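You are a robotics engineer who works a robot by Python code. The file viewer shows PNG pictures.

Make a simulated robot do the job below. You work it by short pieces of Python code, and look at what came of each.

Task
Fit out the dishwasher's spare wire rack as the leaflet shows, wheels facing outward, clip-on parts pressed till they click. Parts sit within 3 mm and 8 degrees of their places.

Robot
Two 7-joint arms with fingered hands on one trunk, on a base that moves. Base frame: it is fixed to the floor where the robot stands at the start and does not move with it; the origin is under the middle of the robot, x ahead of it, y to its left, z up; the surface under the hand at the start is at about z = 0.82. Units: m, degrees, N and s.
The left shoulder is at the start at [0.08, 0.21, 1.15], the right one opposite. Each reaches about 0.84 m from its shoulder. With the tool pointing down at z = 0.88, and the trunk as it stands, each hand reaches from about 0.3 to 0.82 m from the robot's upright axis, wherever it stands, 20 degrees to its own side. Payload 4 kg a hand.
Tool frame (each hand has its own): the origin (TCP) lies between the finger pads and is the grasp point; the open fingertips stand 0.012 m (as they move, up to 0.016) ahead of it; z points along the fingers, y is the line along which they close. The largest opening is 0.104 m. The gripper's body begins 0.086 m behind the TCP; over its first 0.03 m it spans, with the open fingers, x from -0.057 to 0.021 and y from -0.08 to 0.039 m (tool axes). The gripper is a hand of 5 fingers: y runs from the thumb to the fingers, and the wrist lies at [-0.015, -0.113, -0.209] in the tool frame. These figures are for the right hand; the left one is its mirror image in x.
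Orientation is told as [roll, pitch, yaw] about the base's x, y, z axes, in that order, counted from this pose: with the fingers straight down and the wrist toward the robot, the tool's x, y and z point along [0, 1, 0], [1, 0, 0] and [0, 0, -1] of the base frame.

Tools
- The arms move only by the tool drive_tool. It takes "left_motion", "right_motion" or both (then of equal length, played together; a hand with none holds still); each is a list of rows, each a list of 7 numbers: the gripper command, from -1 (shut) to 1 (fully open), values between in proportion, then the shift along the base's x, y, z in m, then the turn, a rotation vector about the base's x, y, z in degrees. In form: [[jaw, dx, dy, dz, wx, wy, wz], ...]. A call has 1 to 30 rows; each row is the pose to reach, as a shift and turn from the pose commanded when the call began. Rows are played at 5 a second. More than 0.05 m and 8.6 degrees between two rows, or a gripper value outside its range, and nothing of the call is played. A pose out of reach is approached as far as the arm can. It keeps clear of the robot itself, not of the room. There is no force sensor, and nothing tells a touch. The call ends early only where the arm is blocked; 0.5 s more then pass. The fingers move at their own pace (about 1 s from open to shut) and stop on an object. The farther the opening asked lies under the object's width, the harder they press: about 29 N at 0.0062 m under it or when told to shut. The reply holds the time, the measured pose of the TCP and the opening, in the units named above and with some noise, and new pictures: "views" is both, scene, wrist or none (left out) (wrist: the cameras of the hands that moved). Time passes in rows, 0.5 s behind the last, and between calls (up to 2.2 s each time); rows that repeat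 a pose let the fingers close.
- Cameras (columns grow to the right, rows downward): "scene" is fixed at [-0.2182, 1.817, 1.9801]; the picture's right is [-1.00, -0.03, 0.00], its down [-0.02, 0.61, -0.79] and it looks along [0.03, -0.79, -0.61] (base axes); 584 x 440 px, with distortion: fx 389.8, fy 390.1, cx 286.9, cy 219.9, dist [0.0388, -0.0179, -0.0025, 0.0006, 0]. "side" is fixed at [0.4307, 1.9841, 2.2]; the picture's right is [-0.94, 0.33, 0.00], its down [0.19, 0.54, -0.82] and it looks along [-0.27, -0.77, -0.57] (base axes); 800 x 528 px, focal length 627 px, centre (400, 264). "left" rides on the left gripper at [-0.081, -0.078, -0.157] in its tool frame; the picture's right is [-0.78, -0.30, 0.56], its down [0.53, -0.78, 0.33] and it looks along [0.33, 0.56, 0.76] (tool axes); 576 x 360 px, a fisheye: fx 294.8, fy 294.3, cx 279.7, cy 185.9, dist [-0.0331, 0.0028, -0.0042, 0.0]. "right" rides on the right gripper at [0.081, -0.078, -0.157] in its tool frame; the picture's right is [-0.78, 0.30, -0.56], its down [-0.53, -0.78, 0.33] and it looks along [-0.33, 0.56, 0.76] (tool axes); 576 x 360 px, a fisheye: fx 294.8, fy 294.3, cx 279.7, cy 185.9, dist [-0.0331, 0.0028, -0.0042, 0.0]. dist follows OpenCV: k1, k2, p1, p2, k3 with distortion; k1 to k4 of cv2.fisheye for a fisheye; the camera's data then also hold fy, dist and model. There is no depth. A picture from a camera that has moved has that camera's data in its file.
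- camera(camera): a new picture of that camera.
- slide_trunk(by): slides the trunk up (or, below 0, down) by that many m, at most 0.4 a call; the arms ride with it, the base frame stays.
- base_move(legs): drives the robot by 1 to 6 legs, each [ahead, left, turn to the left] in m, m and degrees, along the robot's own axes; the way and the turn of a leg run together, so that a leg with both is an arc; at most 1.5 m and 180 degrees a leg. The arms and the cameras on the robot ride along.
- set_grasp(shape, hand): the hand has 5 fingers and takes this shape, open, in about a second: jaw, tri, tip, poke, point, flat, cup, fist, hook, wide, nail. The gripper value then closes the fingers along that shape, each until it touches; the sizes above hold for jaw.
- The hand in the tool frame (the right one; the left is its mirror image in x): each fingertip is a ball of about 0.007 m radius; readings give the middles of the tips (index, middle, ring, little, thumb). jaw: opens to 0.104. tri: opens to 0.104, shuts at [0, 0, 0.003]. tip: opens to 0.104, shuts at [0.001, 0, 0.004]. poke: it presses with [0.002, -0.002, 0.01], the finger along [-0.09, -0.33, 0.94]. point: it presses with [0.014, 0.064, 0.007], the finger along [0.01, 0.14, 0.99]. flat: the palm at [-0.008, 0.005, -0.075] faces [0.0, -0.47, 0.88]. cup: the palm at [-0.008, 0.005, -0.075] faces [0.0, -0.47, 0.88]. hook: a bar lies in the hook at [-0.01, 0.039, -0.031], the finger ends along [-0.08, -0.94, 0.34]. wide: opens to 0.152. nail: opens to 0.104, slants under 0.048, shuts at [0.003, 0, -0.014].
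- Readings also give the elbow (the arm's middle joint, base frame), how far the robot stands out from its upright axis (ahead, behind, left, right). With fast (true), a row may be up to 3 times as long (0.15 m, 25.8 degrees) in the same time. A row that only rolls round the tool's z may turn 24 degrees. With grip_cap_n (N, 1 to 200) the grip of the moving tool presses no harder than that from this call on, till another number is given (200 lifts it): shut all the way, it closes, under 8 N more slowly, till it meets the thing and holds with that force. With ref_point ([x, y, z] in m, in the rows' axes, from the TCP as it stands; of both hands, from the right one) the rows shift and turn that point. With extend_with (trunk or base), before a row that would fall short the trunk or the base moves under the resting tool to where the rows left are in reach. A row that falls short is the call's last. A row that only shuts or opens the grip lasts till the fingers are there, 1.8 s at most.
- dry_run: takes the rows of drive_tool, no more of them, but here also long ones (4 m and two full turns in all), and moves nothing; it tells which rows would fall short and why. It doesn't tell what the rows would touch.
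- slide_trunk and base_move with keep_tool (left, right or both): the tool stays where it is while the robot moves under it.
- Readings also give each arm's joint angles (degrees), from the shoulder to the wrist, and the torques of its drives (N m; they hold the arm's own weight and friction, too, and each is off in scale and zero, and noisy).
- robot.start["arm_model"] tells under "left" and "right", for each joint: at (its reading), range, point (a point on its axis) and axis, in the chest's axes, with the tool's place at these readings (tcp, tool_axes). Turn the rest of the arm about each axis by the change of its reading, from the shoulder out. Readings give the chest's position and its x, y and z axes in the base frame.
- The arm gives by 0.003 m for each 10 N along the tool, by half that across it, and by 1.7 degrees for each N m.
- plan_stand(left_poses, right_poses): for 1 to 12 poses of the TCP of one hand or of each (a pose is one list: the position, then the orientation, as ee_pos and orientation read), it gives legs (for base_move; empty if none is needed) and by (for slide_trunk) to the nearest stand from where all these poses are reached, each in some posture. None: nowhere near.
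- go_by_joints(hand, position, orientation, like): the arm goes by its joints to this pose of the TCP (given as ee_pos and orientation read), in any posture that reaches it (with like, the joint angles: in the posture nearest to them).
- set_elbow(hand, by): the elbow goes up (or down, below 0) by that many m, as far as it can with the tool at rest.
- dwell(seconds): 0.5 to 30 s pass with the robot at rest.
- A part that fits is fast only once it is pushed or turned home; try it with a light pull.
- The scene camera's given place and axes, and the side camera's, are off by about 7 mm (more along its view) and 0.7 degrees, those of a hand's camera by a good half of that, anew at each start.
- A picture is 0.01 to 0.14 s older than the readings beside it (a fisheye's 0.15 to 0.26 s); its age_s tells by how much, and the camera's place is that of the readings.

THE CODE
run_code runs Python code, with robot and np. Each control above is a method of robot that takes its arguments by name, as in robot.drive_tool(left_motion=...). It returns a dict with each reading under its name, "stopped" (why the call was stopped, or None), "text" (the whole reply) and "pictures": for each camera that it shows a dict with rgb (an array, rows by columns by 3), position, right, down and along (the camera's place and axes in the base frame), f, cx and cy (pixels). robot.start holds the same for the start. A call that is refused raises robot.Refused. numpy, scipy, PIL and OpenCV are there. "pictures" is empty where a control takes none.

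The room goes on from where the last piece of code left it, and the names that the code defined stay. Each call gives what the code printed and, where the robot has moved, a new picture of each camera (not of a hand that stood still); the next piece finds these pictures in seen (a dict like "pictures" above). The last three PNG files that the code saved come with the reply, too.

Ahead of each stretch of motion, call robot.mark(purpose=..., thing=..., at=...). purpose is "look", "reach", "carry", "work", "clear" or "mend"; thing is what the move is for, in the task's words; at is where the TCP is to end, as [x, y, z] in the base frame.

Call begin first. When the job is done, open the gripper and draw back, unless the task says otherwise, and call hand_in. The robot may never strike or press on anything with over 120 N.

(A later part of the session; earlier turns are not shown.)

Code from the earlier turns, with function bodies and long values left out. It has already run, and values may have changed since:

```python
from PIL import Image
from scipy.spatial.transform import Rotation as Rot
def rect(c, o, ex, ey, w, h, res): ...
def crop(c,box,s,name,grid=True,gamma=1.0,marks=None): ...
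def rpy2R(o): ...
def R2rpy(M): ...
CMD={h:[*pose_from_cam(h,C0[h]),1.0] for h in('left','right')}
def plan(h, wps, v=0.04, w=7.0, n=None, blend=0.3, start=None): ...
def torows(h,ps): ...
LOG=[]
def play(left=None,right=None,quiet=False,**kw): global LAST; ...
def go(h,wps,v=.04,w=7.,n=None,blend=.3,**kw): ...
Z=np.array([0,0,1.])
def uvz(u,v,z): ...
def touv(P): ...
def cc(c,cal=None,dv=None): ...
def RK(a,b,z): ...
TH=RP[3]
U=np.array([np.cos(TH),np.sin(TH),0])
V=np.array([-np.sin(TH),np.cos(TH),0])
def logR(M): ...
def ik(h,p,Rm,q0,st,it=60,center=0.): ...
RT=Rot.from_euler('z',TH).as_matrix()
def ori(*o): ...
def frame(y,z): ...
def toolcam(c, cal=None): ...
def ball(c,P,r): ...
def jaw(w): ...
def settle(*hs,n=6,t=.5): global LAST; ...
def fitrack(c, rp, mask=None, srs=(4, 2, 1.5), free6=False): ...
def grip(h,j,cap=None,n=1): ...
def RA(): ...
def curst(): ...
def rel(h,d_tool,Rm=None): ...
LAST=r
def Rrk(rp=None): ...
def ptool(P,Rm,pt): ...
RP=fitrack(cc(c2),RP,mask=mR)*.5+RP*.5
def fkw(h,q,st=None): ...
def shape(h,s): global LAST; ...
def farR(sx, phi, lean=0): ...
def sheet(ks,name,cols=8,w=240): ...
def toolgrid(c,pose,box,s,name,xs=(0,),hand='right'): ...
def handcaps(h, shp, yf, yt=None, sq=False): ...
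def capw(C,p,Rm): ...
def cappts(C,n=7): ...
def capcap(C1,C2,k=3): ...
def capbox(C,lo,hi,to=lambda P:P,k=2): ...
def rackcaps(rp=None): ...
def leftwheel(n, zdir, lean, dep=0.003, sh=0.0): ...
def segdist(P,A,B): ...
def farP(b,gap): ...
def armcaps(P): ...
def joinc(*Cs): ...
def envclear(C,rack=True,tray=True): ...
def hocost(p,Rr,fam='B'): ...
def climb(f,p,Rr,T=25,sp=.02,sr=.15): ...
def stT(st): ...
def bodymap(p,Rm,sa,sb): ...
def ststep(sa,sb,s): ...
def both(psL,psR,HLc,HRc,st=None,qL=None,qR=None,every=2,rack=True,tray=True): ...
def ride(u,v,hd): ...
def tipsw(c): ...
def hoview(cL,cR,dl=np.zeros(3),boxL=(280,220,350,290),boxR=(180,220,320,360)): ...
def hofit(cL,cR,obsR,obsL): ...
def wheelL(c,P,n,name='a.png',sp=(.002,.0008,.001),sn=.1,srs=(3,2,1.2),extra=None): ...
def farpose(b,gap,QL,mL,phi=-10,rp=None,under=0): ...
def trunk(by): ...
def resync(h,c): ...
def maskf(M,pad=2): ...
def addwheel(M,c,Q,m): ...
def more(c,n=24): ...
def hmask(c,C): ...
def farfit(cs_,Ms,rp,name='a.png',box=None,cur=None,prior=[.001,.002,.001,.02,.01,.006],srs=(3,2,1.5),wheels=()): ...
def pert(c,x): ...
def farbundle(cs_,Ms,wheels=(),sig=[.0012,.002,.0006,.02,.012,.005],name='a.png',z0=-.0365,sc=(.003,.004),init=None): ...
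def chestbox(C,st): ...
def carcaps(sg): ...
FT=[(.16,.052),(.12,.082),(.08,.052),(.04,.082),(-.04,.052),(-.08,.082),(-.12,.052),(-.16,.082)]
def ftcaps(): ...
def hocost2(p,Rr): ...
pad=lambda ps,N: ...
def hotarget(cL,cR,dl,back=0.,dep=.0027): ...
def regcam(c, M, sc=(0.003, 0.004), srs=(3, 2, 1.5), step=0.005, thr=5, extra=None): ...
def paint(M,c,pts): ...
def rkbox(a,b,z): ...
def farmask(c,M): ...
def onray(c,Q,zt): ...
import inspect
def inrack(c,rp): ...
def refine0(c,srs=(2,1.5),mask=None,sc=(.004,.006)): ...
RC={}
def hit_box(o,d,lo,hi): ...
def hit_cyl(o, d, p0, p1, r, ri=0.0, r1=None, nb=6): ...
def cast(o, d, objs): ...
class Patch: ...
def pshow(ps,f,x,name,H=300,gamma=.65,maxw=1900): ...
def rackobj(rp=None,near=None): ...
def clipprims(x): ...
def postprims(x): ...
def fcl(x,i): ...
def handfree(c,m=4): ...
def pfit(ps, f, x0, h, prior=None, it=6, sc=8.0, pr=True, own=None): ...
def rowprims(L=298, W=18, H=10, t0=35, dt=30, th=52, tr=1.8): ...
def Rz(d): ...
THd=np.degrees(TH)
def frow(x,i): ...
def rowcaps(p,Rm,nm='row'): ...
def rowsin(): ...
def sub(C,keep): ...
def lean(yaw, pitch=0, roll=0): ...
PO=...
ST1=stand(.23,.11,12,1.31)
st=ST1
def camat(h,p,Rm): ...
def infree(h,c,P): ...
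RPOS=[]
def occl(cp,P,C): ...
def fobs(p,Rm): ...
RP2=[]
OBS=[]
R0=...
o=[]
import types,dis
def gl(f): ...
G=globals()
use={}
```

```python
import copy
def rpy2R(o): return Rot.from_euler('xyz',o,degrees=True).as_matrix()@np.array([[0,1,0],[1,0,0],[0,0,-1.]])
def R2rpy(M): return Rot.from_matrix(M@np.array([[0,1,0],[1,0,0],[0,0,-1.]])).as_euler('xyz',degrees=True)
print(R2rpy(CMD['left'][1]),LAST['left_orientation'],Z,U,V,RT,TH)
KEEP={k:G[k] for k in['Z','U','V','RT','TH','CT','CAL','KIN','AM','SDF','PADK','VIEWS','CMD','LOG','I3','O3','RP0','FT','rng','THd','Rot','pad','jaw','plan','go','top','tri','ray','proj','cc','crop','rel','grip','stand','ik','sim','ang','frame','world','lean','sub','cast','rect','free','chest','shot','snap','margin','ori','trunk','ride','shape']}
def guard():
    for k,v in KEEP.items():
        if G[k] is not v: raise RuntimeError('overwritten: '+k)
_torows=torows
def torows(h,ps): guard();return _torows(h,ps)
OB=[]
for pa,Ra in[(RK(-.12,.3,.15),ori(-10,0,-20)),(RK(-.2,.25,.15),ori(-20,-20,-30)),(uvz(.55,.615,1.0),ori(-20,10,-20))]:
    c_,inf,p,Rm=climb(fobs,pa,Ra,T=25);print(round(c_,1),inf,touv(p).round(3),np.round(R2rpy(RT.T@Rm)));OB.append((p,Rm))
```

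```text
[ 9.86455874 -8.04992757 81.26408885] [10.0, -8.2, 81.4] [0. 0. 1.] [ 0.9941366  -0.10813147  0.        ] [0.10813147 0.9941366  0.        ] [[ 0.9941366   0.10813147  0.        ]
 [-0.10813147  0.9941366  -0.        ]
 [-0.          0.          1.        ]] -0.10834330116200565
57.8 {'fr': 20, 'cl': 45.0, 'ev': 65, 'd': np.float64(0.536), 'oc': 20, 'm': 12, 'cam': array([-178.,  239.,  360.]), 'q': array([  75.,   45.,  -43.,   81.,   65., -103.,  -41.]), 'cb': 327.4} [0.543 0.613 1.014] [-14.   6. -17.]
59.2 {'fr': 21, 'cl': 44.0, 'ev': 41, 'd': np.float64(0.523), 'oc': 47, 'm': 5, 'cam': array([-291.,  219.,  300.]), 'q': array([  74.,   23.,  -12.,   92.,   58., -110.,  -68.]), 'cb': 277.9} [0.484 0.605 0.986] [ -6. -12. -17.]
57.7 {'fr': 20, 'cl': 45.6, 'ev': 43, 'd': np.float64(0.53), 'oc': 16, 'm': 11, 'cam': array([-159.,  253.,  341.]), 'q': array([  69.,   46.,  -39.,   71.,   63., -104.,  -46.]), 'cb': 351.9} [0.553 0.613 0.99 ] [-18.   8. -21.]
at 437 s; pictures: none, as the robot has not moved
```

```python
st0=curst();pOB,ROB=uvz(.55,.615,.98),ori(-17,4,-20);st=ST1;print(fobs(pOB,ROB)[1])
pl,Rl,_=CMD['left'];pr_,Rr_,_=CMD['right']
Lo=[pl,Rl,jaw(.036)];Ro=[pr_,Rr_,jaw(.026)]
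psR=plan('right',[(pr_+Z*.035,None,jaw(.03),.02),(uvz(.47,.06,.985),ori(8,-5,0),jaw(.06)),(uvz(.52,-.01,.985),ori(0,0,0),jaw(.09))],v=.035,w=6,start=Ro)
pPre,RPre=uvz(.75,.30,.985),ori(-5,0,-15)
psL=[Lo]*3+plan('left',[(pl+Z*.055+RA()*.002,None,None,.015),(uvz(.82,.33,.99),ori(5,-5,60),None),(pPre,RPre,None)],v=.03,w=7.5,start=Lo)
oL,oR=both(psL,psR,handcaps('left','tip',25),handcaps('right','tri',30),st0)
qL,qR=oL[-1][0],oR[-1][0]
for s in np.linspace(0,1,6):
    s_=np.array(st0)*(1-s)+np.array(ST1)*s;s_[3]=st0[3];p,Rm,P=fkw('left',qL,s_);CL=joinc(armcaps(P),capw(handcaps('left','tip',25),p,Rm));qR,e,P=ik('right',*psR[-1][:2],qR,s_,center=.05);CR=joinc(armcaps(P),capw(handcaps('right','tri',50),*psR[-1][:2]))
    print(touv(p).round(3),envclear(CL),qR.round(),envclear(CR),capcap(CL,CR,1))
```

```text
{'fr': 22, 'cl': 36.8, 'ev': 38, 'd': np.float64(0.526), 'oc': 21, 'm': 10, 'cam': array([-174.,  255.,  327.]), 'q': array([  67.,   41.,  -30.,   72.,   58., -105.,  -51.]), 'cb': 348.1}
0 L [ 13.  39.  17.  54. -57. -94.  78.] 21 (-7, 'rack') R [ 16. -32. -86.  98. -58. -51.  60.] 34 (-7, 'rack') ('elbow', 'palm', 26.2)
2 L [  7.  40.  28.  54. -64. -91.  77.] 24 (-7, 'rack') R [ 17. -32. -90. 104. -56. -57.  56.] 34 (10, 'rack') ('elbow', 'palm', 16.0)
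4 L [  3.  43.  38.  56. -71. -89.  73.] 26 (-7, 'rack') R [  8. -27. -80. 115. -48. -65.  47.] 32 (18, 'rack') ('elbow', 'palm', 24.6)
6 L [ -2.  47.  48.  60. -79. -88.  68.] 27 (-3, 'rack') R [ -1. -26. -65. 124. -41. -70.  35.] 23 (53, 'rack') ('elbow', 'palm', 48.6)
8 L [-12.  46.  57.  72. -79. -82.  56.] 33 (16, 'rack') R [  8. -18. -63. 126. -31. -80.  23.] 21 (83, 'tray') ('elbow', 'palm', 29.5)
10 L [-24.  42.  66.  88. -71. -75.  39.] 40 (19, 'shelf') R [ 16. -11. -68. 125. -25. -86.  20.] 22 (84, 'tray') ('upper', 'cam', 5.9)
12 L [-32.  39.  73.  99. -58. -71.  21.] 44 (11, 'shelf') R [ 19. -12. -70. 125. -26. -85.  19.] 22 (84, 'tray') ('upper', 'cam', -9.8)
14 L [-34.  35.  78. 107. -41. -72.   1.] 40 (9, 'shelf') R [ 22. -14. -72. 125. -27. -84.  17.] 22 (84, 'tray') ('upper', 'cam', -7.0)
16 L [-33.  31.  80. 111. -24. -77. -17.] 36 (8, 'shelf') R [ 25. -17. -73. 125. -28. -83.  14.] 22 (84, 'tray') ('upper', 'cam', 6.3)
18 L [-27.  28.  80. 113.  -8. -85. -32.] 30 (13, 'shelf') R [ 28. -20. -74. 125. -29. -81.  11.] 22 (84, 'tray') ('upper', 'cam', 23.4)
20 L [-18.  24.  74. 112.   5. -94. -44.] 21 (17, 'shelf') R [ 30. -23. -75. 125. -30. -80.   9.] 22 (84, 'tray') ('upper', 'cam', 41.9)
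22 L [ -9.  21.  66. 111.  12. -99. -46.] 16 (19, 'shelf') R [ 32. -25. -75. 125. -31. -79.   7.] 22 (84, 'tray') ('upper', 'cam', 57.6)
Traceback (most recent call last):
  File "code251", line 10, in <module>
    s_=np.array(st0)*(1-s)+np.array(ST1)*s;s_[3]=st0[3];p,Rm,P=fkw('left',qL,s_);CL=joinc(armcaps(P),capw(handcaps('left','tip',25),p,Rm));qR,e,P=ik('right',*psR[-1][:2],qR,s_,center=.05);CR=joinc(armcaps(P),capw(handcaps('right','tri',50),*psR[-1][:2]))
                                                               ~~~^^^^^^^^^^^^^^
  File "code112", line 5, in fkw
    cp,C=chest(st or curst());t,T,P,AX=fkc(h,np.radians(q));return C@t+cp,C@T,P@C.T+cp
               ^^^^^^^^^^^^^
ValueError: The truth value of an array with more than one element is ambiguous. Use a.any() or a.all()
at 437 s; pictures: none, as the robot has not moved
```

```python
psR=plan('right',[(pr_+Z*.032-RA()*.004,None,jaw(.03),.02),(uvz(.46,.05,.975),ori(10,-5,0),jaw(.06)),(uvz(.54,-.07,.97),ori(0,0,0),jaw(.09))],v=.04,w=6,start=Ro)
pPre,RPre=uvz(.77,.36,.975),ori(-5,-3,15)
psL=[Lo]*4+plan('left',[(pl+Z*.055+RA()*.002,None,None,.015),(uvz(.83,.37,.98),ori(5,-5,65),None),(pPre,RPre,None)],v=.03,w=7.5,start=Lo)
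oL,oR=both(psL,psR,handcaps('left','tip',25),handcaps('right','tri',30),st0)
qL,qR=oL[-1][0],oR[-1][0]
for s in np.linspace(0,1,6):
    s_=list(np.array(st0)*(1-s)+np.array(ST1)*s);s_[3]=st0[3];p,Rm,P=fkw('left',qL,s_);CL=joinc(armcaps(P),capw(handcaps('left','tip',25),p,Rm));qR,e,P=ik('right',*psR[-1][:2],qR,s_,center=.05);CR=joinc(armcaps(P),capw(handcaps('right','tri',50),*psR[-1][:2]))
    print(touv(p).round(3),envclear(CL),qR.round(),envclear(CR),capcap(CL,CR,1),touv(P[3]).round(2))
E=joinc(rackcaps(),carcaps(1),carcaps(-1))
print([capcap(capw(handcaps('left','tip',25),*x[:2]),E,1)[0] for x in psL[3:12]]);print([capcap(capw(handcaps('right','tri',20),*x[:2]),E,1)[0] for x in psR[:6]])
```

```text
0 L [ 13.  39.  17.  54. -57. -94.  78.] 21 (-7, 'rack') R [ 16. -32. -86.  98. -58. -51.  60.] 34 (-7, 'rack') ('elbow', 'palm', 26.8)
2 L [  7.  40.  28.  54. -64. -91.  77.] 24 (-7, 'rack') R [ 15. -31. -88. 104. -56. -57.  56.] 35 (9, 'rack') ('elbow', 'palm', 20.8)
4 L [  3.  42.  38.  54. -70. -89.  75.] 26 (-7, 'rack') R [ -1. -26. -72. 116. -46. -64.  48.] 31 (13, 'rack') ('elbow', 'palm', 36.2)
6 L [ -1.  46.  47.  58. -77. -87.  70.] 28 (-6, 'rack') R [-11. -27. -52. 126. -36. -67.  35.] 21 (64, 'rack') ('elbow', 'palm', 67.8)
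8 L [ -6.  49.  55.  64. -82. -84.  63.] 31 (8, 'rack') R [ -7. -20. -42. 128. -23. -73.  21.] 19 (70, 'tray') ('elbow', 'palm', 80.7)
10 L [-16.  45.  63.  80. -75. -75.  45.] 40 (18, 'rack') R [ -2. -11. -36. 125. -14. -79.  11.] 22 (69, 'tray') ('elbow', 'cam', 52.7)
12 L [-23.  40.  70.  93. -60. -69.  25.] 46 (22, 'rack') R [ -0. -10. -36. 125. -13. -80.  10.] 22 (69, 'tray') ('elbow', 'cam', 34.8)
14 L [-26.  35.  76. 103. -40. -69.   5.] 44 (21, 'rack') R [  0. -10. -36. 125. -13. -80.  10.] 22 (69, 'tray') ('elbow', 'cam', 41.0)
16 L [-25.  28.  79. 109. -19. -73. -12.] 38 (20, 'rack') R [  1. -10. -37. 125. -13. -80.   9.] 22 (69, 'tray') ('elbow', 'cam', 66.7)
18 L [-19.  21.  77. 111.  -1. -80. -24.] 35 (19, 'rack') R [  2. -10. -37. 125. -13. -80.   9.] 22 (69, 'tray') ('elbow', 'cam', 97.2)
19 L [-17.  20.  76. 111.   2. -81. -25.] 34 (19, 'rack') R [  2. -10. -38. 125. -13. -80.   9.] 22 (69, 'tray') ('elbow', 'cam', 105.1)
[0.77  0.36  0.975] (19, 'rack') [  2. -10. -38. 125. -13. -80.   9.] (69, 'tray') [('elbow', 'cam', 105.1)] [ 0.17 -0.13  1.03]
[0.73  0.427 0.975] (19, 'rack') [  6. -17. -33. 129. -13. -78.   6.] (69, 'tray') [('elbow', 'cam', 132.1)] [ 0.16 -0.11  1.04]
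[0.684 0.489 0.975] (19, 'rack') [  9. -23. -26. 133. -12. -75.   3.] (69, 'tray') [('elbow', 'cam', 159.9)] [ 0.15 -0.1   1.05]
[0.631 0.546 0.975] (19, 'rack') [ 11. -30. -18. 136.  -9. -71.   0.] (69, 'tray') [('elbow', 'cam', 187.8)] [ 0.15 -0.08  1.07]
[0.573 0.596 0.975] (19, 'rack') [ 13. -36.  -9. 139.  -4. -67.  -2.] (69, 'tray') [('elbow', 'cam', 215.5)] [ 0.14 -0.07  1.09]
[0.51  0.639 0.975] (43, 'rack') [ 16. -43.   1. 142.   4. -62.  -5.] (69, 'tray') [('elbow', 'cam', 242.6)] [ 0.13 -0.06  1.11]
[('ix0', 'wheel', 3.1), ('ix0', 'wheel', 3.9), ('th0', 'plate', 6.0), ('th0', 'plate', 8.0), ('th0', 'plate', 17.9), ('th0', 'top', 25.2), ('th0', 'top', 25.9), ('th0', 'top', 27.6), ('th0', 'top', 30.7)]
[('th0', 'top', 5.3), ('th0', 'top', 13.0), ('th0', 'top', 24.3), ('th0', 'top', 26.5), ('md0', 'top', 28.1), ('ix0', 'top', 42.6)]
at 437 s; pictures: none, as the robot has not moved
```

```python
pA,RAp=uvz(.63,.07,.975),ori(0,0,-1)
s0=list(LAST['robot x, y, heading'])+[0];s1=list(ST1[:3])+[0];pq,Rq=bodymap(pA,RAp,s1,s0);print(touv(pq))
psR=plan('right',[(pr_+Z*.032-RA()*.004,None,jaw(.03),.02),(uvz(.46,.05,.975),ori(10,-5,-5),jaw(.06)),(pq,Rq,jaw(.09))],v=.04,w=6,start=Ro)
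oL,oR=both(psL,psR,handcaps('left','tip',25),handcaps('right','tri',40),st0,every=4)
robot.mark(purpose='clear',thing='wheel and rack rim',at=pPre.tolist())
r=play(left=[Lo],right=[Ro],grip_cap_n=200)
r=play(left=psL,right=psR);print(touv(r['left_elbow']),touv(r['right_elbow']),r['chest position'])
```

```text
[ 0.54852741 -0.18335748  0.975     ]
0 L [ 13.  39.  17.  54. -57. -94.  78.] 21 (-7, 'rack') R [ 16. -32. -86.  98. -58. -51.  60.] 34 (-7, 'rack') ('elbow', 'palm', 26.8)
4 L [  3.  42.  38.  54. -70. -89.  75.] 26 (-7, 'rack') R [  1. -27. -74. 115. -49. -65.  51.] 32 (17, 'rack') ('elbow', 'palm', 36.0)
8 L [ -6.  49.  55.  64. -82. -84.  63.] 31 (8, 'rack') R [ -6. -27. -47. 129. -37. -72.  36.] 18 (71, 'tray') ('upper', 'cam', 80.4)
12 L [-23.  40.  70.  93. -60. -69.  25.] 46 (22, 'rack') R [ 12. -12. -41. 126. -26. -84.  30.] 21 (73, 'tray') ('elbow', 'cam', 66.2)
16 L [-25.  28.  79. 109. -19. -73. -12.] 38 (20, 'rack') R [ 18.  -6. -42. 123. -24. -87.  30.] 24 (74, 'tray') ('elbow', 'cam', 142.5)
19 L [-17.  20.  76. 111.   2. -81. -25.] 34 (19, 'rack') R [ 20.  -6. -44. 123. -25. -87.  30.] 24 (74, 'tray') ('elbow', 'cam', 185.7)
left t 439.0 pos [0.8852, 0.282, 0.912] [9.9, -8.1, 81.3] err mm [ 0.2 -0.1  0.1] deg [0.1 0.  0. ] w 0.0382 q [15.5, 38.0, 10.8, 55.2, -52.8, -96.3, 78.8]
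right t 439.0 pos [0.4898, 0.1631, 0.9363] [19.9, -10.0, -9.0] err mm [-1.4 -0.7  0.4] deg [-0.1  0.   0. ] w 0.025 q [16.2, -33.8, -84.6, 97.5, -59.7, -48.5, 60.2]
left t 443.3 pos [0.8037, 0.2768, 0.9771] [-5.0, -3.2, 8.8] err mm [-0.7  2.2  2.1] deg [ 0.  -0.2  0. ] w 0.0381 q [31.0, 7.1, 18.5, 111.5, 10.1, -79.7, -9.8]
right t 443.3 pos [0.5246, -0.2423, 0.975] [0.1, 0.1, -41.6] err mm [-0.9 -0.7  0. ] deg [ 0.1  0.  -0.1] w 0.0923 q [22.0, -6.7, -45.6, 123.7, -25.0, -87.2, 29.4]
[0.4153752  0.23730655 1.018     ] [ 0.1923047  -0.12463661  1.024     ] [0.2514, 0.051, 1.3196]
at 443 s; pictures: scene, right, left, side
```

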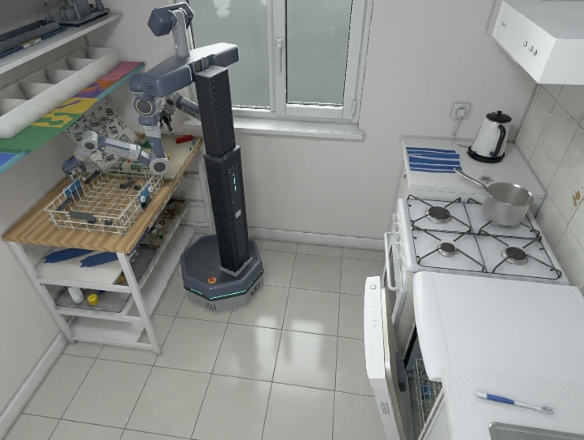

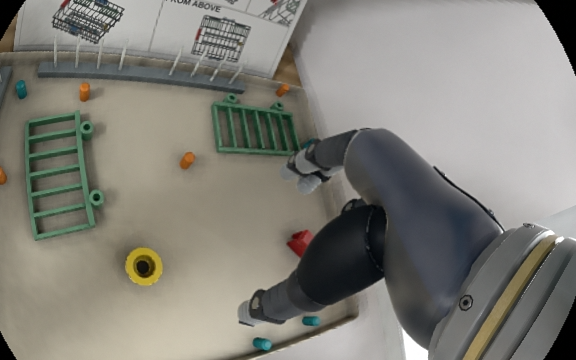

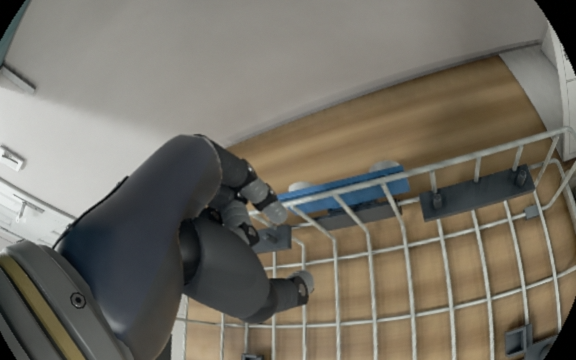

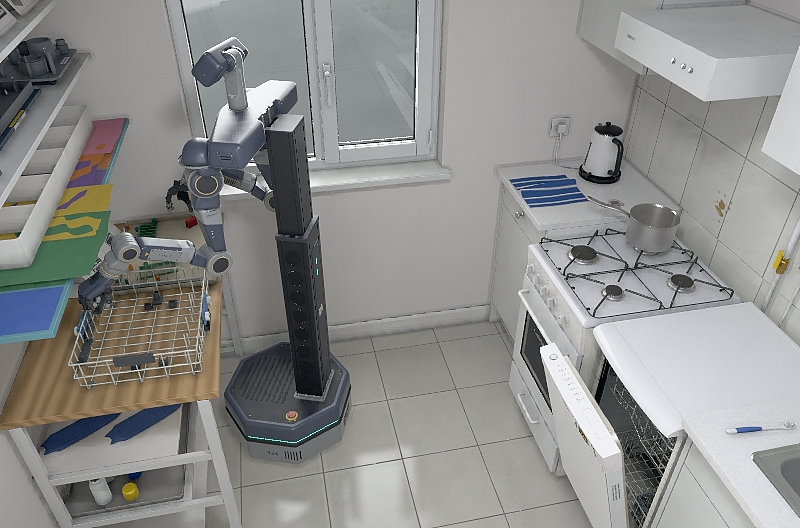

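```python
cR,cL=settle('right','left')
rp=fitrack(cc(cL),RP)
robot.mark(purpose='reach',thing='tine row',at=pA.tolist())
r=ride(.23,.11,12)
r=shape('right','tip')
print(r['right_fingertips'])
```

```text
shot R92
  right act-cmd [1.4 0.  1.3] [ 0.17  0.14 -0.13] read-cmd [-1.  -0.7  0.2] w 0.0923 tips [[8.2, 52.8, 3.4], [-8.6, 51.2, 3.6], [0.6, -53.3, 3.0]]
shot L91
  left act-cmd [-0.8  2.1  1.9] [ 0.22 -0.12  0.13] read-cmd [-0.9  2.2  2.1] w 0.0381 tips [[0.2, 25.2, 3.7], [8.8, -3.1, -47.3], [0.5, -26.0, 3.1]]
fitrack n 290 med 0.11 uvz [0.6457 0.3474 0.8291] yaw -8.24 []
left t 446.3 pos [0.571, 0.5856, 0.9788] [-4.9, -3.1, 43.5] err mm [-0.6 -8.4  3.8] deg [ 0.1 -0.   0.1] w 0.0381 q [31.0, 7.1, 18.5, 111.5, 10.0, -79.7, -9.6]
right t 446.3 pos [0.6361, 0.0021, 0.9756] [0.2, 0.2, -7.1] err mm [ 0.9 -8.6  0.6] deg [ 0.2  0.2 -0.2] w 0.0923 q [22.0, -6.7, -45.6, 123.8, -25.0, -87.2, 29.4]
base uv [0.23  0.117 0.   ] 12.3 elbows [0.28 0.35 1.02] [ 0.3  -0.08  1.02] [0.2446, 0.0882, 1.3187]
[[0.0006, 0.0582, 0.0017], [-0.009, -0.0027, -0.0434], [-0.0254, -0.0072, -0.0556], [-0.0359, -0.0088, -0.0626], [0.0, -0.0608, 0.0011]]
at 447 s; pictures: scene, right, left, side
```

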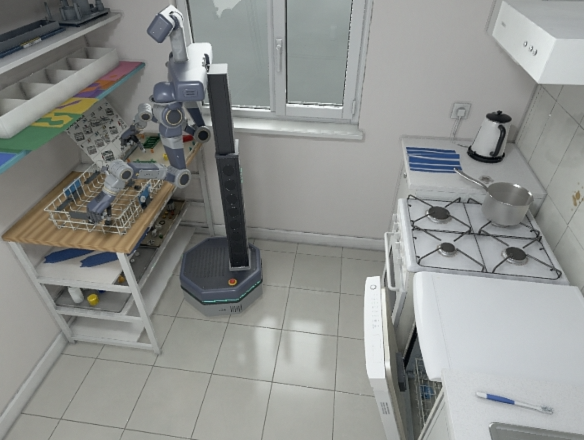

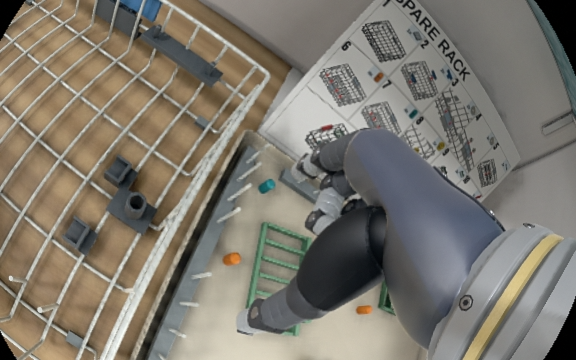

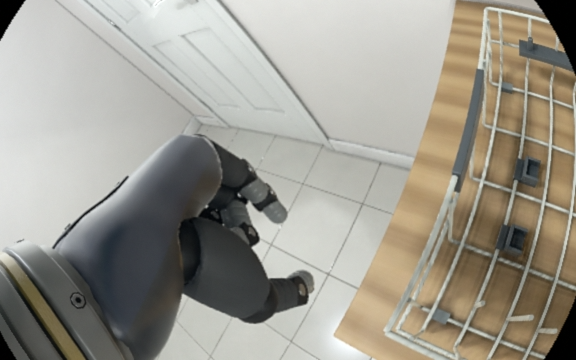

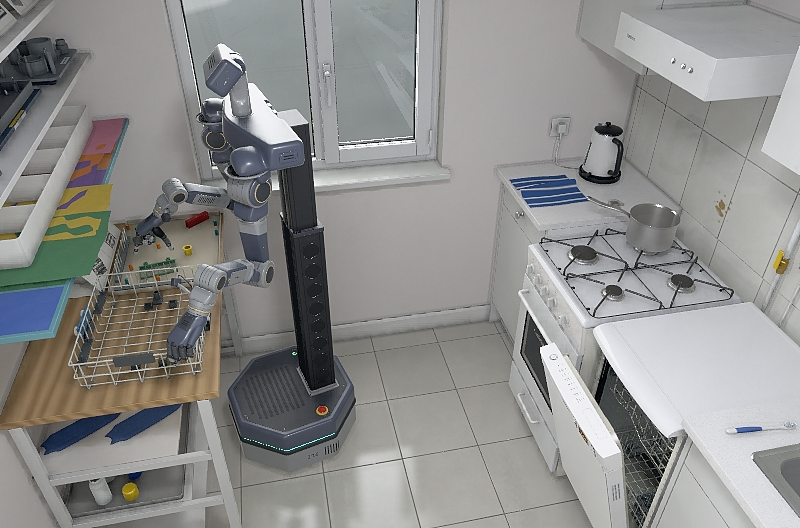

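```python
cR,cL=settle('right','left')
resync('right',cR);resync('left',cL)
rpR=fitrack(cc(cR),RP);rpL=fitrack(cc(cL),RP)
def rowobj(p,Rm): B,T=rowprims(300,18,10,35,30,55,1.7);return [(1,B,p,Rm),(-2,T,p,Rm)]
def pose6(p,Rm,x): return p+np.array(x[:3])*1e-3,Rot.from_rotvec(np.radians(x[3:6])).as_matrix()@Rm
def hfree(c,shp='tip',pad=3):
    t=c['tips'];M=hmask(c,handcaps(c['hand'],shp,abs(t[0][1])*1e3,abs(t[4][1])*1e3));return maskf(M,pad),M
ROW1=(uvz(.6451,.0775,.824),Rz(THd-1.04));ROW2=(uvz(.7917,-.1269,.824),Rz(THd+89.84))
mk,M=hfree(cR);f=lambda x,i:rowobj(*pose6(*ROW1,[x[0],x[1],x[2],0,0,x[3]*.4]))
PS=[Patch(cc(cR),f([0]*4,0),mask=mk,static=[rackobj(rpR)],SS=3)];x=pfit(PS,f,[0]*4,.4,prior=[5,5,1,5],pr=2);pshow(PS,f,x,'a.png',H=600)
```

```text
shot R93
  right act-cmd [ 1.7 -7.8  1.4] [ 0.03  0.17 -0.1 ] read-cmd [ 1.1 -8.7  0.5] w 0.0989 tips [[0.5, 58.6, 1.4], [-8.7, -4.3, -47.1], [0.2, -60.7, 2.5]]
shot L92
  left act-cmd [ 0.5 -6.9  2.3] [0.21 0.02 0.12] read-cmd [-0.3 -8.6  3.8] w 0.0381 tips [[0.2, 25.2, 3.7], [8.8, -3.1, -47.3], [0.5, -26.0, 3.1]]
fitrack n 447 med 0.10 uvz [0.6464 0.3464 0.8292] yaw -8.11 []
fitrack n 266 med 0.09 uvz [0.6474 0.3467 0.83  ] yaw -8.29 []
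pfit it 5 rms 6.7 x [-0.94, 0.55, 2.35, 0.82] sd [0.04, 0.04, 0.14, 0.05]
at 448 s; pictures: scene, side, a.png
```

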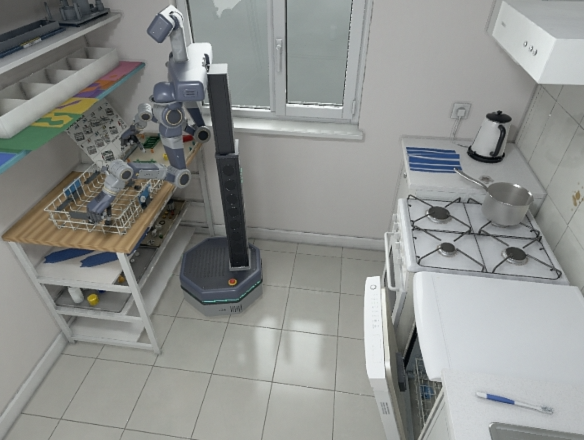

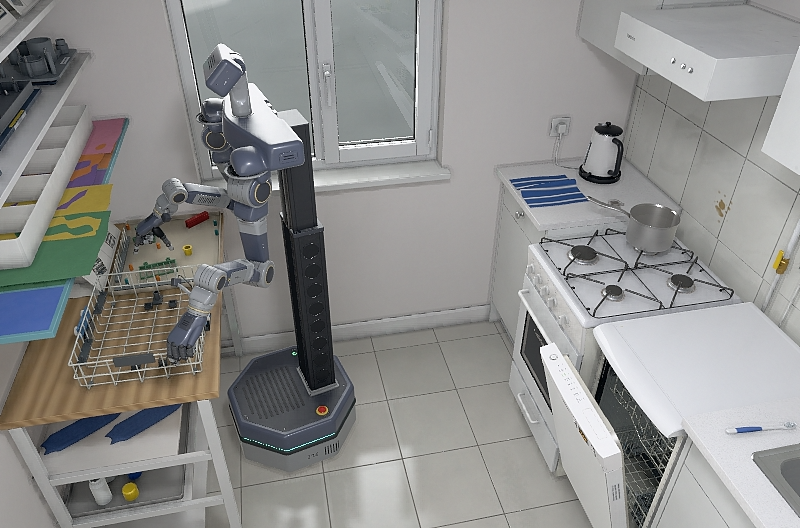

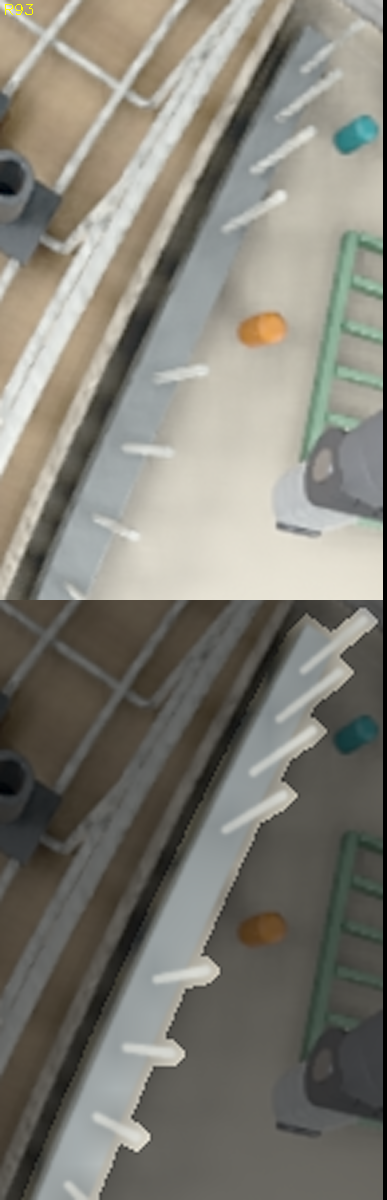

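```python
ROW1=pose6(*ROW1,[x[0],x[1],1.5,0,0,x[3]*.4])
Rg=frame(ROW1[1][:,0],-Z);pg=ptool(ROW1[0]+Z*.047,Rg,np.array([.0003,0,.003]))
psR=plan('right',[(pg+Z*.045,Rg,jaw(.081)),(pg,Rg,None,.015)],v=.025)
psL=plan('left',[(pOB,ROB,None)],w=6.5)
print(len(psR),len(psL));oL,oR=both(psL,psR,handcaps('left','tip',25),handcaps('right','tip',49),curst(),every=4,tray=False)
print(capcap(capw(handcaps('right','tip',48.5,49.5),pg,Rg),joinc(rowcaps(*ROW1),rackcaps()),4))
N=max(len(psL),len(psR));print(robot.dry_run(left_motion=torows('left',pad(psL,N)),right_motion=torows('right',pad(psR,N)))['text'])
```

```text
8 13
0 L [ 31.   8.  18. 111.  11. -81. -11.] 34 (49, 'rack') R [ 23.  -7. -46. 122. -25. -86.  29.] 25 (50, 'rack') ('upper', 'cam', 259.2)
4 L [ 40.  18.  15. 101.  24. -94. -33.] 21 (49, 'rack') R [ 26. -13. -44. 111. -27. -69.  30.] 36 (32, 'rack') ('elbow', 'cam', 257.5)
8 L [  55.   28.   -6.   86.   39. -104.  -45.] 11 (51, 'rack') R [ 26. -15. -42. 107. -28. -64.  30.] 40 (23, 'rack') ('elbow', 'cam', 301.7)
12 L [  71.   42.  -40.   72.   64. -101.  -49.] 14 (38, 'rack') R [ 27. -15. -43. 107. -28. -64.  30.] 40 (23, 'rack') ('upper', 'upper', 318.1)
[('ix1', 'rowtine', 2.2), ('thIP', 'rowtine', 2.6), ('th1', 'rowtine', 2.6), ('ix0', 'rowtine', 3.8)]
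every row is in reach
left fingertips at the last pose, as now bent (base frame): [[0.634, 0.541, 0.973], [0.622, 0.574, 1.021], [0.627, 0.591, 1.025], [0.632, 0.602, 1.028], [0.589, 0.564, 0.978]]
right fingertips at the last pose, as now bent (base frame): [[0.705, 0.0, 0.873], [0.643, -0.001, 0.922], [0.638, -0.017, 0.93], [0.634, -0.028, 0.937], [0.588, 0.014, 0.873]]
at 448 s; pictures: scene, side
```

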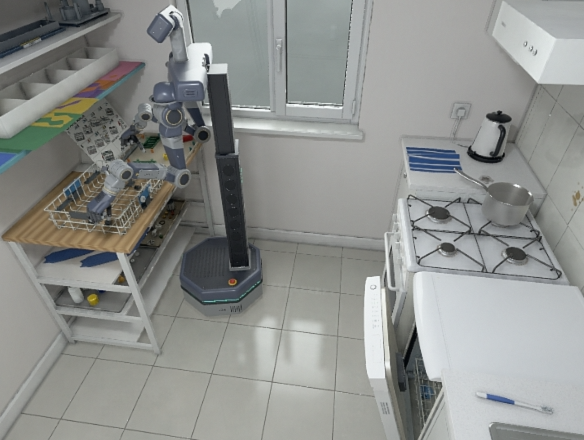

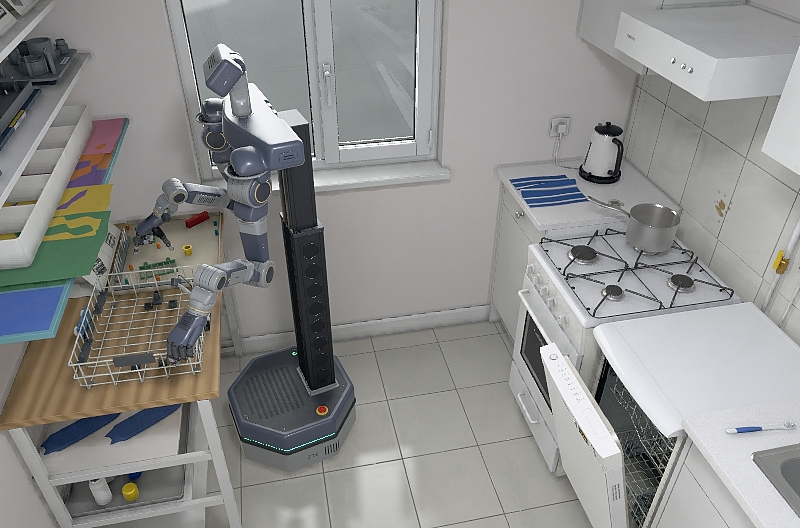

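```python
pg=ptool(ROW1[0]+Z*.051,Rg,np.array([.0003,0,.003]))
psR=plan('right',[(pg+Z*.03,Rg,jaw(.081))],v=.02,n=9)
robot.mark(purpose='reach',thing='tine row',at=pg.tolist())
r=play(left=psL,right=psR)
cR,cL=settle('right','left')
def fitrow(c,pose,dof=(0,1,2,5),prior=5,static=[],name='a.png',cam=None,it=6):
    mk,M=hfree(c);cam=cam or cc(c);sc=np.array([1,1,1,1,.4,.4]);dof=list(dof)
    def po(x): y=np.zeros(6);y[dof]=x;y*=sc;return pose6(*pose,np.r_[pose[1]@y[:3],pose[1]@y[3:]])
    f=lambda x,i:rowobj(*po(x));x0=np.zeros(len(dof));PS=[Patch(cam,f(x0,0),mask=mk,static=static,SS=3,band=4)];x=pfit(PS,f,x0,.35,prior=prior,pr=2,it=it);pshow(PS,f,x,name,H=500);return po(x)
rw=fitrow(cR,ROW1,prior=[5,5,2,5]);tp,tR=cR['pose']
print('inner tines in tool',[((rw[0]+rw[1]@[s*.035,0,.051]-tp)@tR*1e3).round(1) for s in(1,-1)])
```

```text
left t 450.8 pos [0.6114, 0.5518, 0.9789] [-17.4, 3.9, -26.1] err mm [-1.9 -0.1 -1.1] deg [-0.4  0.1  0.1] w 0.0381 q [43.3, 36.7, 8.5, 72.4, 33.8, -115.3, -62.6]
right t 450.8 pos [0.6475, 0.0068, 0.9108] [0.1, 0.2, -7.1] err mm [-1.2 -0.7  1.3] deg [ 0.1  0.2 -0.2] w 0.0887 q [22.3, -11.9, -41.6, 113.0, -26.4, -71.8, 30.7]
shot R94
  right act-cmd [ 1.9 -0.5  1.8] [-0.07  0.08 -0.12] read-cmd [-1.  -0.8  0.9] w 0.0784 tips [[1.0, 35.0, 7.1], [-9.2, -2.5, -48.9], [0.9, -33.5, 4.1]]
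shot L93
  left act-cmd [-1.7 -0.1 -1.9] [-0.27  0.07  0.27] read-cmd [-1.7 -0.2 -1.2] w 0.0381 tips [[0.2, 25.2, 3.7], [8.8, -3.1, -47.3], [0.5, -26.0, 3.1]]
pfit it 5 rms 6.3 x [0.86, -0.69, 2.32, -0.41] sd [0.04, 0.04, 0.1, 0.04]
inner tines in tool [array([-0.1, 34. , 32.4]), array([ -0.1, -36. ,  32.5])]
at 451 s; pictures: scene, right, left, side, a.png
```

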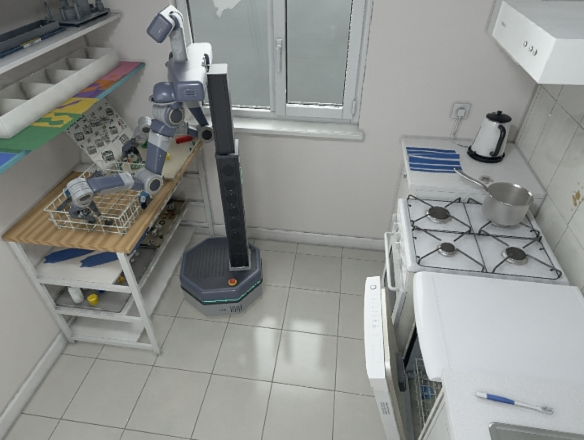

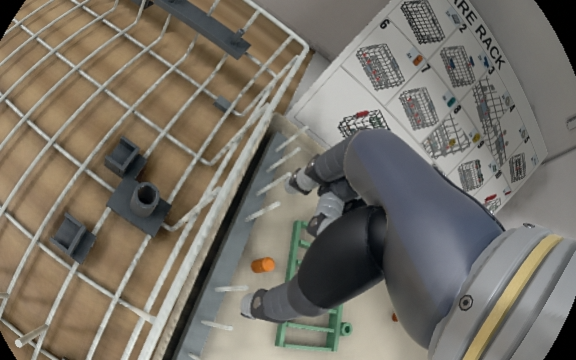

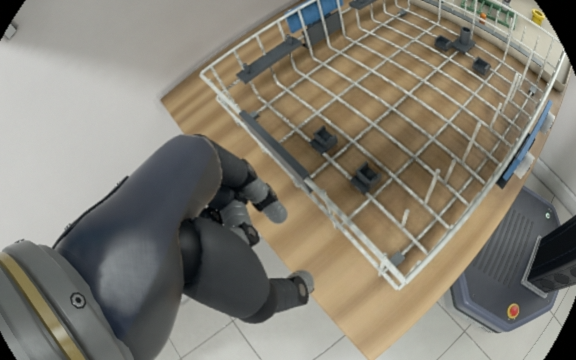

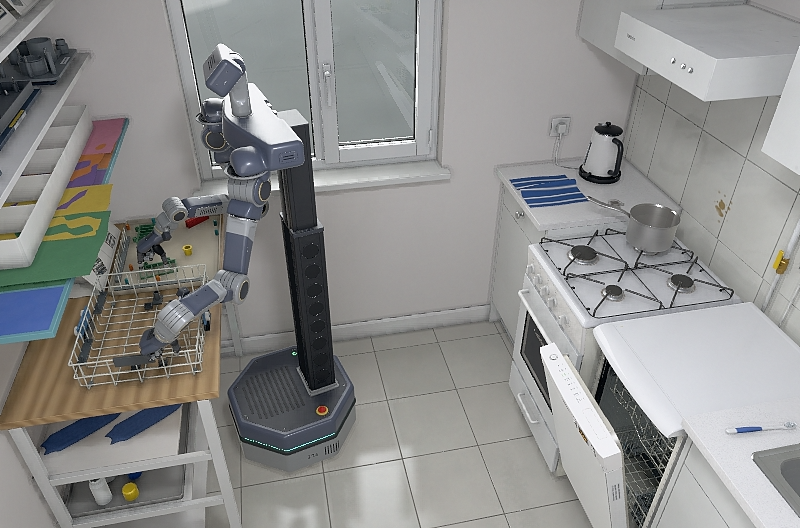

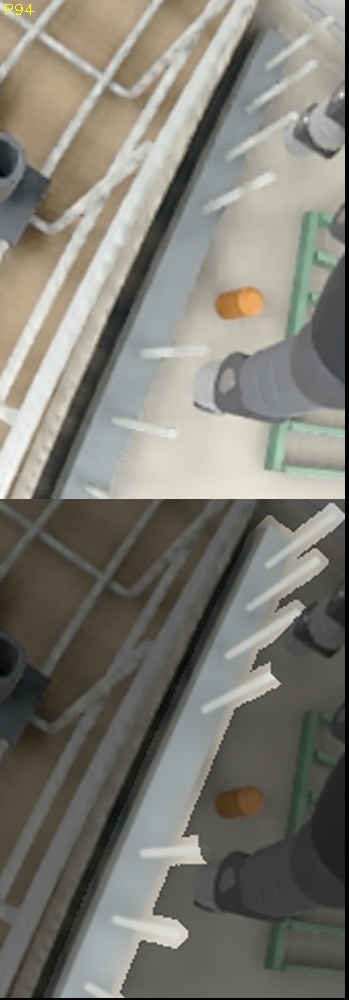

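```python
cR=settle('right');print(LAST['right_fingertips'],LAST['right_grip_width'])
r=robot.camera(camera='right');print({k:r[k] for k in r if k.startswith('right_') })
ct=toolcam(cR);crop(ct,(200,130,360,340),5,'a.png',marks=[ball(ct,t,.007) for t in cR['tips'][[0,4]]])
```

```text
shot R95
  right act-cmd [ 1.8 -0.4  1.8] [-0.06  0.09 -0.11] read-cmd [-1.1 -0.8  0.8] w 0.0422 tips [[0.2, 32.1, 4.9], [-9.5, -3.8, -47.9], [0.4, -32.6, 4.0]]
[[0.0002, 0.0321, 0.0049], [-0.0095, -0.0038, -0.0479], [-0.0254, -0.0077, -0.0563], [-0.036, -0.0075, -0.062], [0.0004, -0.0326, 0.004]] 0.0422
{}
at 452 s; pictures: scene, side, a.png
```

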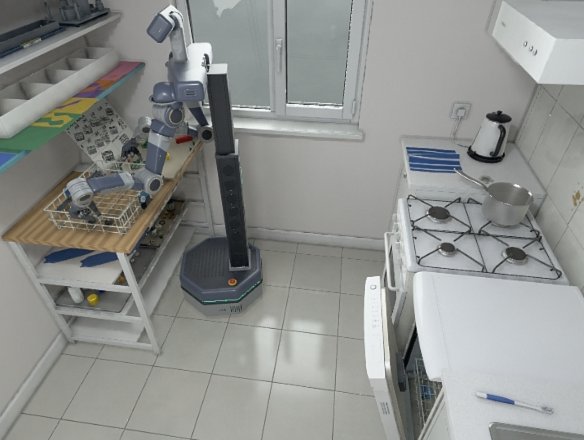

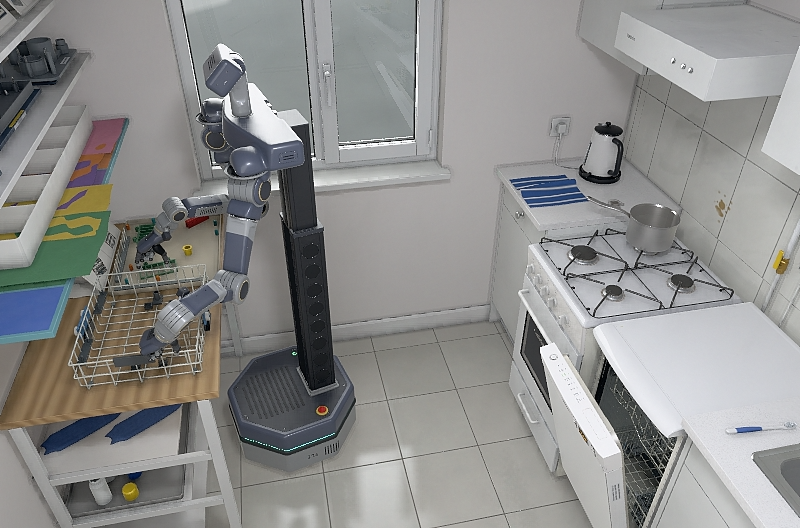

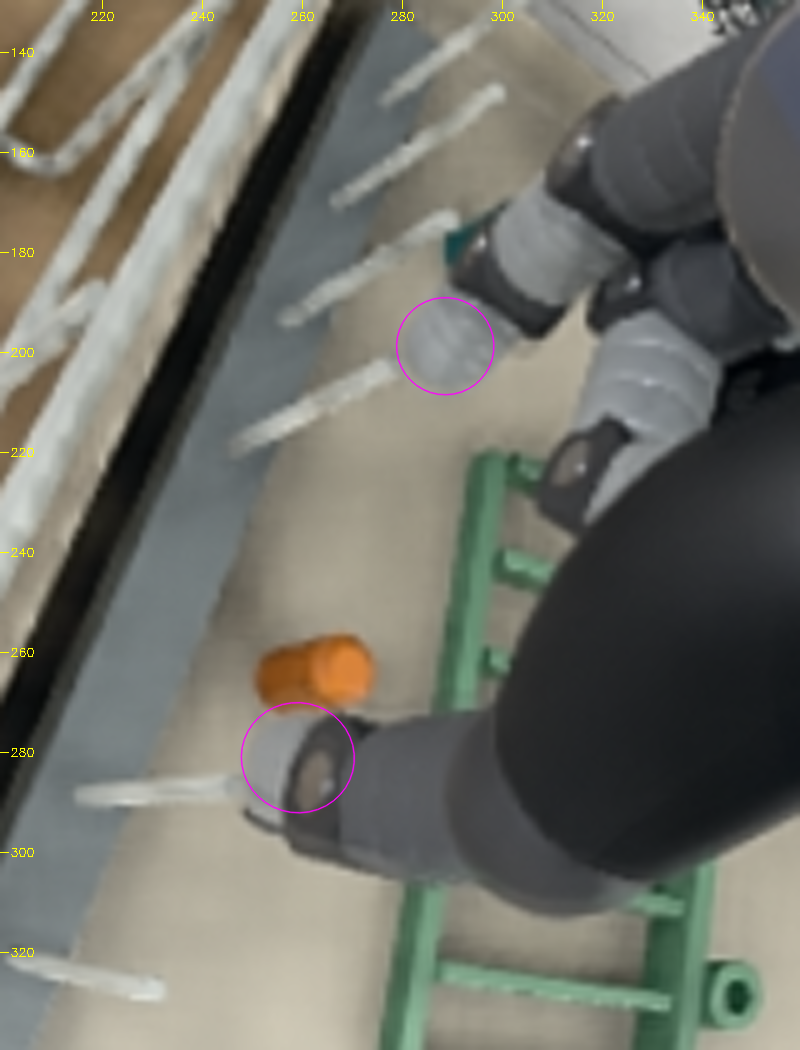

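```python
print(CMD['right'][2],[x[2] for x in psR]);print(LOG[-1])
for i in range(4):
    r=robot.dwell(seconds=.5);print(r['time_s'],r['right_grip_width'],r['right_fingertips'],r['right_shape'])
```

```text
0.5576923076923077 [np.float64(0.9842032967032968), np.float64(0.9368131868131868), np.float64(0.8736263736263736), np.float64(0.8104395604395604), np.float64(0.7472527472527473), np.float64(0.6840659340659341), np.float64(0.6208791208791209), np.float64(0.573489010989011), np.float64(0.5576923076923077)]
time_s: 450.8
left_ee_pos: [0.6114, 0.5518, 0.9789]
left_orientation: [-17.4, 3.9, -26.1]
left_grip_width: 0.0381
left_shape: tip
left_fingertips: [[0.0002, 0.0252, 0.0037], [0.0088, -0.0031, -0.0473], [0.0238, -0.0074, -0.0547], [0.0362, -0.0077, -0.0614], [0.0005, -0.026, 0.0031]]
left_joint angles: [43.3, 36.7, 8.5, 72.4, 33.8, -115.3, -62.6]
left_joint torques: [-1.32, 10.67, 1.02, 4.51, 0.88, -0.05, -0.05]
left_elbow: [0.4075, 0.4263, 1.0679]
right_ee_pos: [0.6475, 0.0068, 0.9108]
right_orientation: [0.1, 0.2, -7.1]
right_grip_width: 0.0887
right_shape: tip
right_fingertips: [[0.0002, 0.0451, 0.0057], [-0.0087, -0.0043, -0.0471], [-0.0254, -0.0072, -0.0556], [-0.0366, -0.0086, -0.0624], [-0.0001, -0.0469, 0.0031]]
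right_joint angles: [22.3, -11.9, -41.6, 113.0, -26.4, -71.8, 30.7]
right_joint torques: [-0.13, 2.28, -1.07, 6.83, -0.48, 0.39, -0.2]
right_elbow: [0.2669, -0.1059, 1.0281]
left joints allow a turn about the tool's z of: [70.0, -210.0]
right joints allow a turn about the tool's z of: [50.0, -250.0]
trunk travel left (down, up): [-0.694, 0.146]
robot x, y, heading: [0.2415, 0.0917, 6.1]
stands out: [0.486, 0.27, 0.601, 0.293]
chest position: [0.2458, 0.0886, 1.3187]
chest axes: [[0.9941, 0.1086, -0.0016], [-0.1086, 0.9941, -0.0011], [0.0014, 0.0013, 1.0]]
452.6 0.08 [[0.0001, 0.048, 0.0042], [-0.0094, -0.0044, -0.0466], [-0.0245, -0.0079, -0.0548], [-0.036, -0.0075, -0.062], [0.0004, -0.0488, 0.0033]] tip
453.1 0.08 [[0.0001, 0.048, 0.0042], [-0.0094, -0.0044, -0.0466], [-0.0245, -0.0079, -0.0548], [-0.036, -0.0075, -0.062], [0.0004, -0.0488, 0.0033]] tip
453.6 0.08 [[0.0001, 0.048, 0.0042], [-0.0094, -0.0044, -0.0466], [-0.0245, -0.0079, -0.0548], [-0.036, -0.0075, -0.062], [0.0004, -0.0488, 0.0033]] tip
454.1 0.08 [[0.0001, 0.048, 0.0042], [-0.0094, -0.0044, -0.0466], [-0.0245, -0.0079, -0.0548], [-0.036, -0.0075, -0.062], [0.0004, -0.0488, 0.0033]] tip
at 454 s; pictures: scene, right, side
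```

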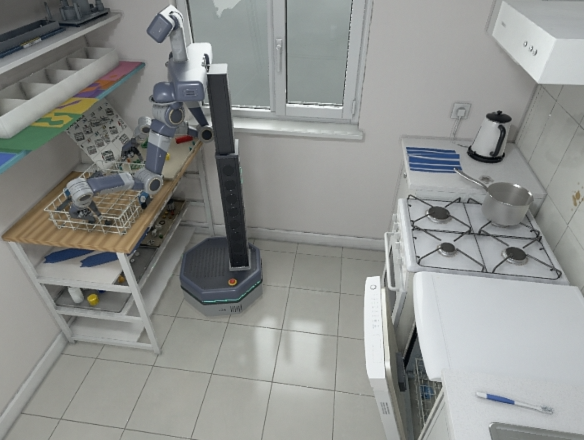

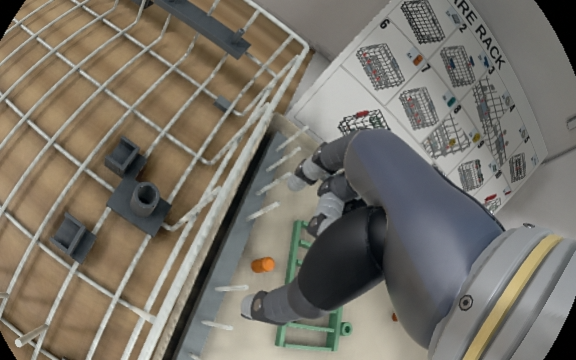

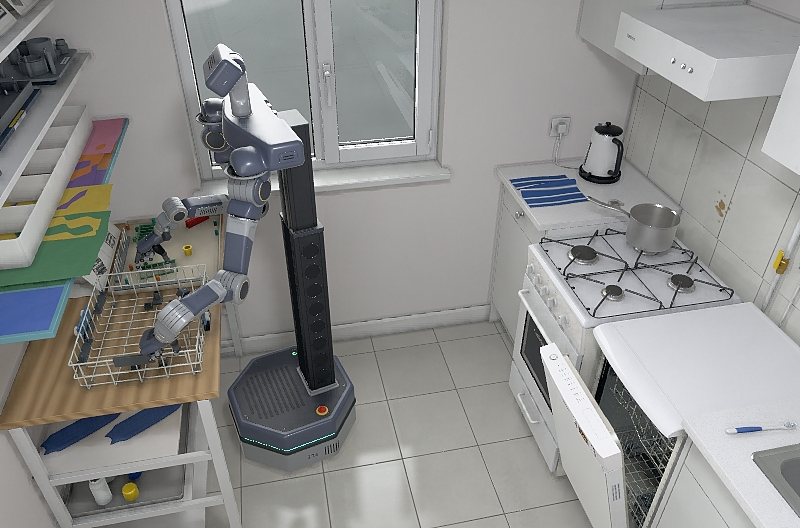

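```python
def setj(ps,j0,*steps):
    # one clean step of the grip at each given row
    out=[];j=j0
    for i,x in enumerate(ps):
        for k,jj in steps:
            if i==(k if k>=0 else len(ps)+k): j=jj
        out.append([x[0],x[1],j])
    return out
pg=rel('right',[-.0003,-.0009,.029])
r=go('right',[(pg,None,None)],v=.012)
print(r['right_fingertips'])
r=grip('right',-1,10)
cR=settle('right')
def rowin(c,pin,**k): return fitrow(c,pin,dof=range(6),prior=[3,3,3,3,4,4],cam=toolcam(c),**k)
pin0=(np.array([0,0,.0545]),np.array([[0,1,0],[1,0,0],[0,0,-1.]]))
pinA=rowin(cR,pin0);print((pinA[0]*1e3).round(1),np.degrees(logR(pinA[1]@pin0[1].T)).round(2))
```

```text
right t 455.4 pos [0.6485, 0.0077, 0.8796] [0.1, 0.2, -7.1] err mm [ 0.7  0.3 -0.9] deg [ 0.1  0.2 -0.2] w 0.08 q [22.2, -14.2, -39.5, 108.5, -27.3, -65.0, 31.4]
[[0.0001, 0.048, 0.0042], [-0.0094, -0.0044, -0.0466], [-0.0245, -0.0079, -0.0548], [-0.036, -0.0075, -0.062], [0.0004, -0.0488, 0.0033]]
right t 456.3 pos [0.6481, 0.0076, 0.8793] [0.1, 0.2, -7.1] err mm [ 0.3  0.2 -1.2] deg [ 0.1  0.2 -0.2] w 0.0684 q [22.2, -14.4, -39.4, 108.5, -27.4, -64.9, 31.4]
shot R96
  right act-cmd [ 0.8  0.3 -0.5] [ 0.    0.2  -0.08] read-cmd [ 0.2  0.3 -1.3] w 0.0381 tips [[-0.3, 23.1, 3.8], [-8.8, -4.0, -49.4], [-0.6, -25.3, 3.2]]
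pfit it 5 rms 7.4 x [-0.51, 0.37, 4.8, -7.92, -1.85, 0.16] sd [0.12, 0.09, 0.22, 0.18, 0.28, 0.11]
[ 0.4 -0.5 49.7] [-0.74 -7.92 -0.06]
at 458 s; pictures: scene, right, side, a.png
```

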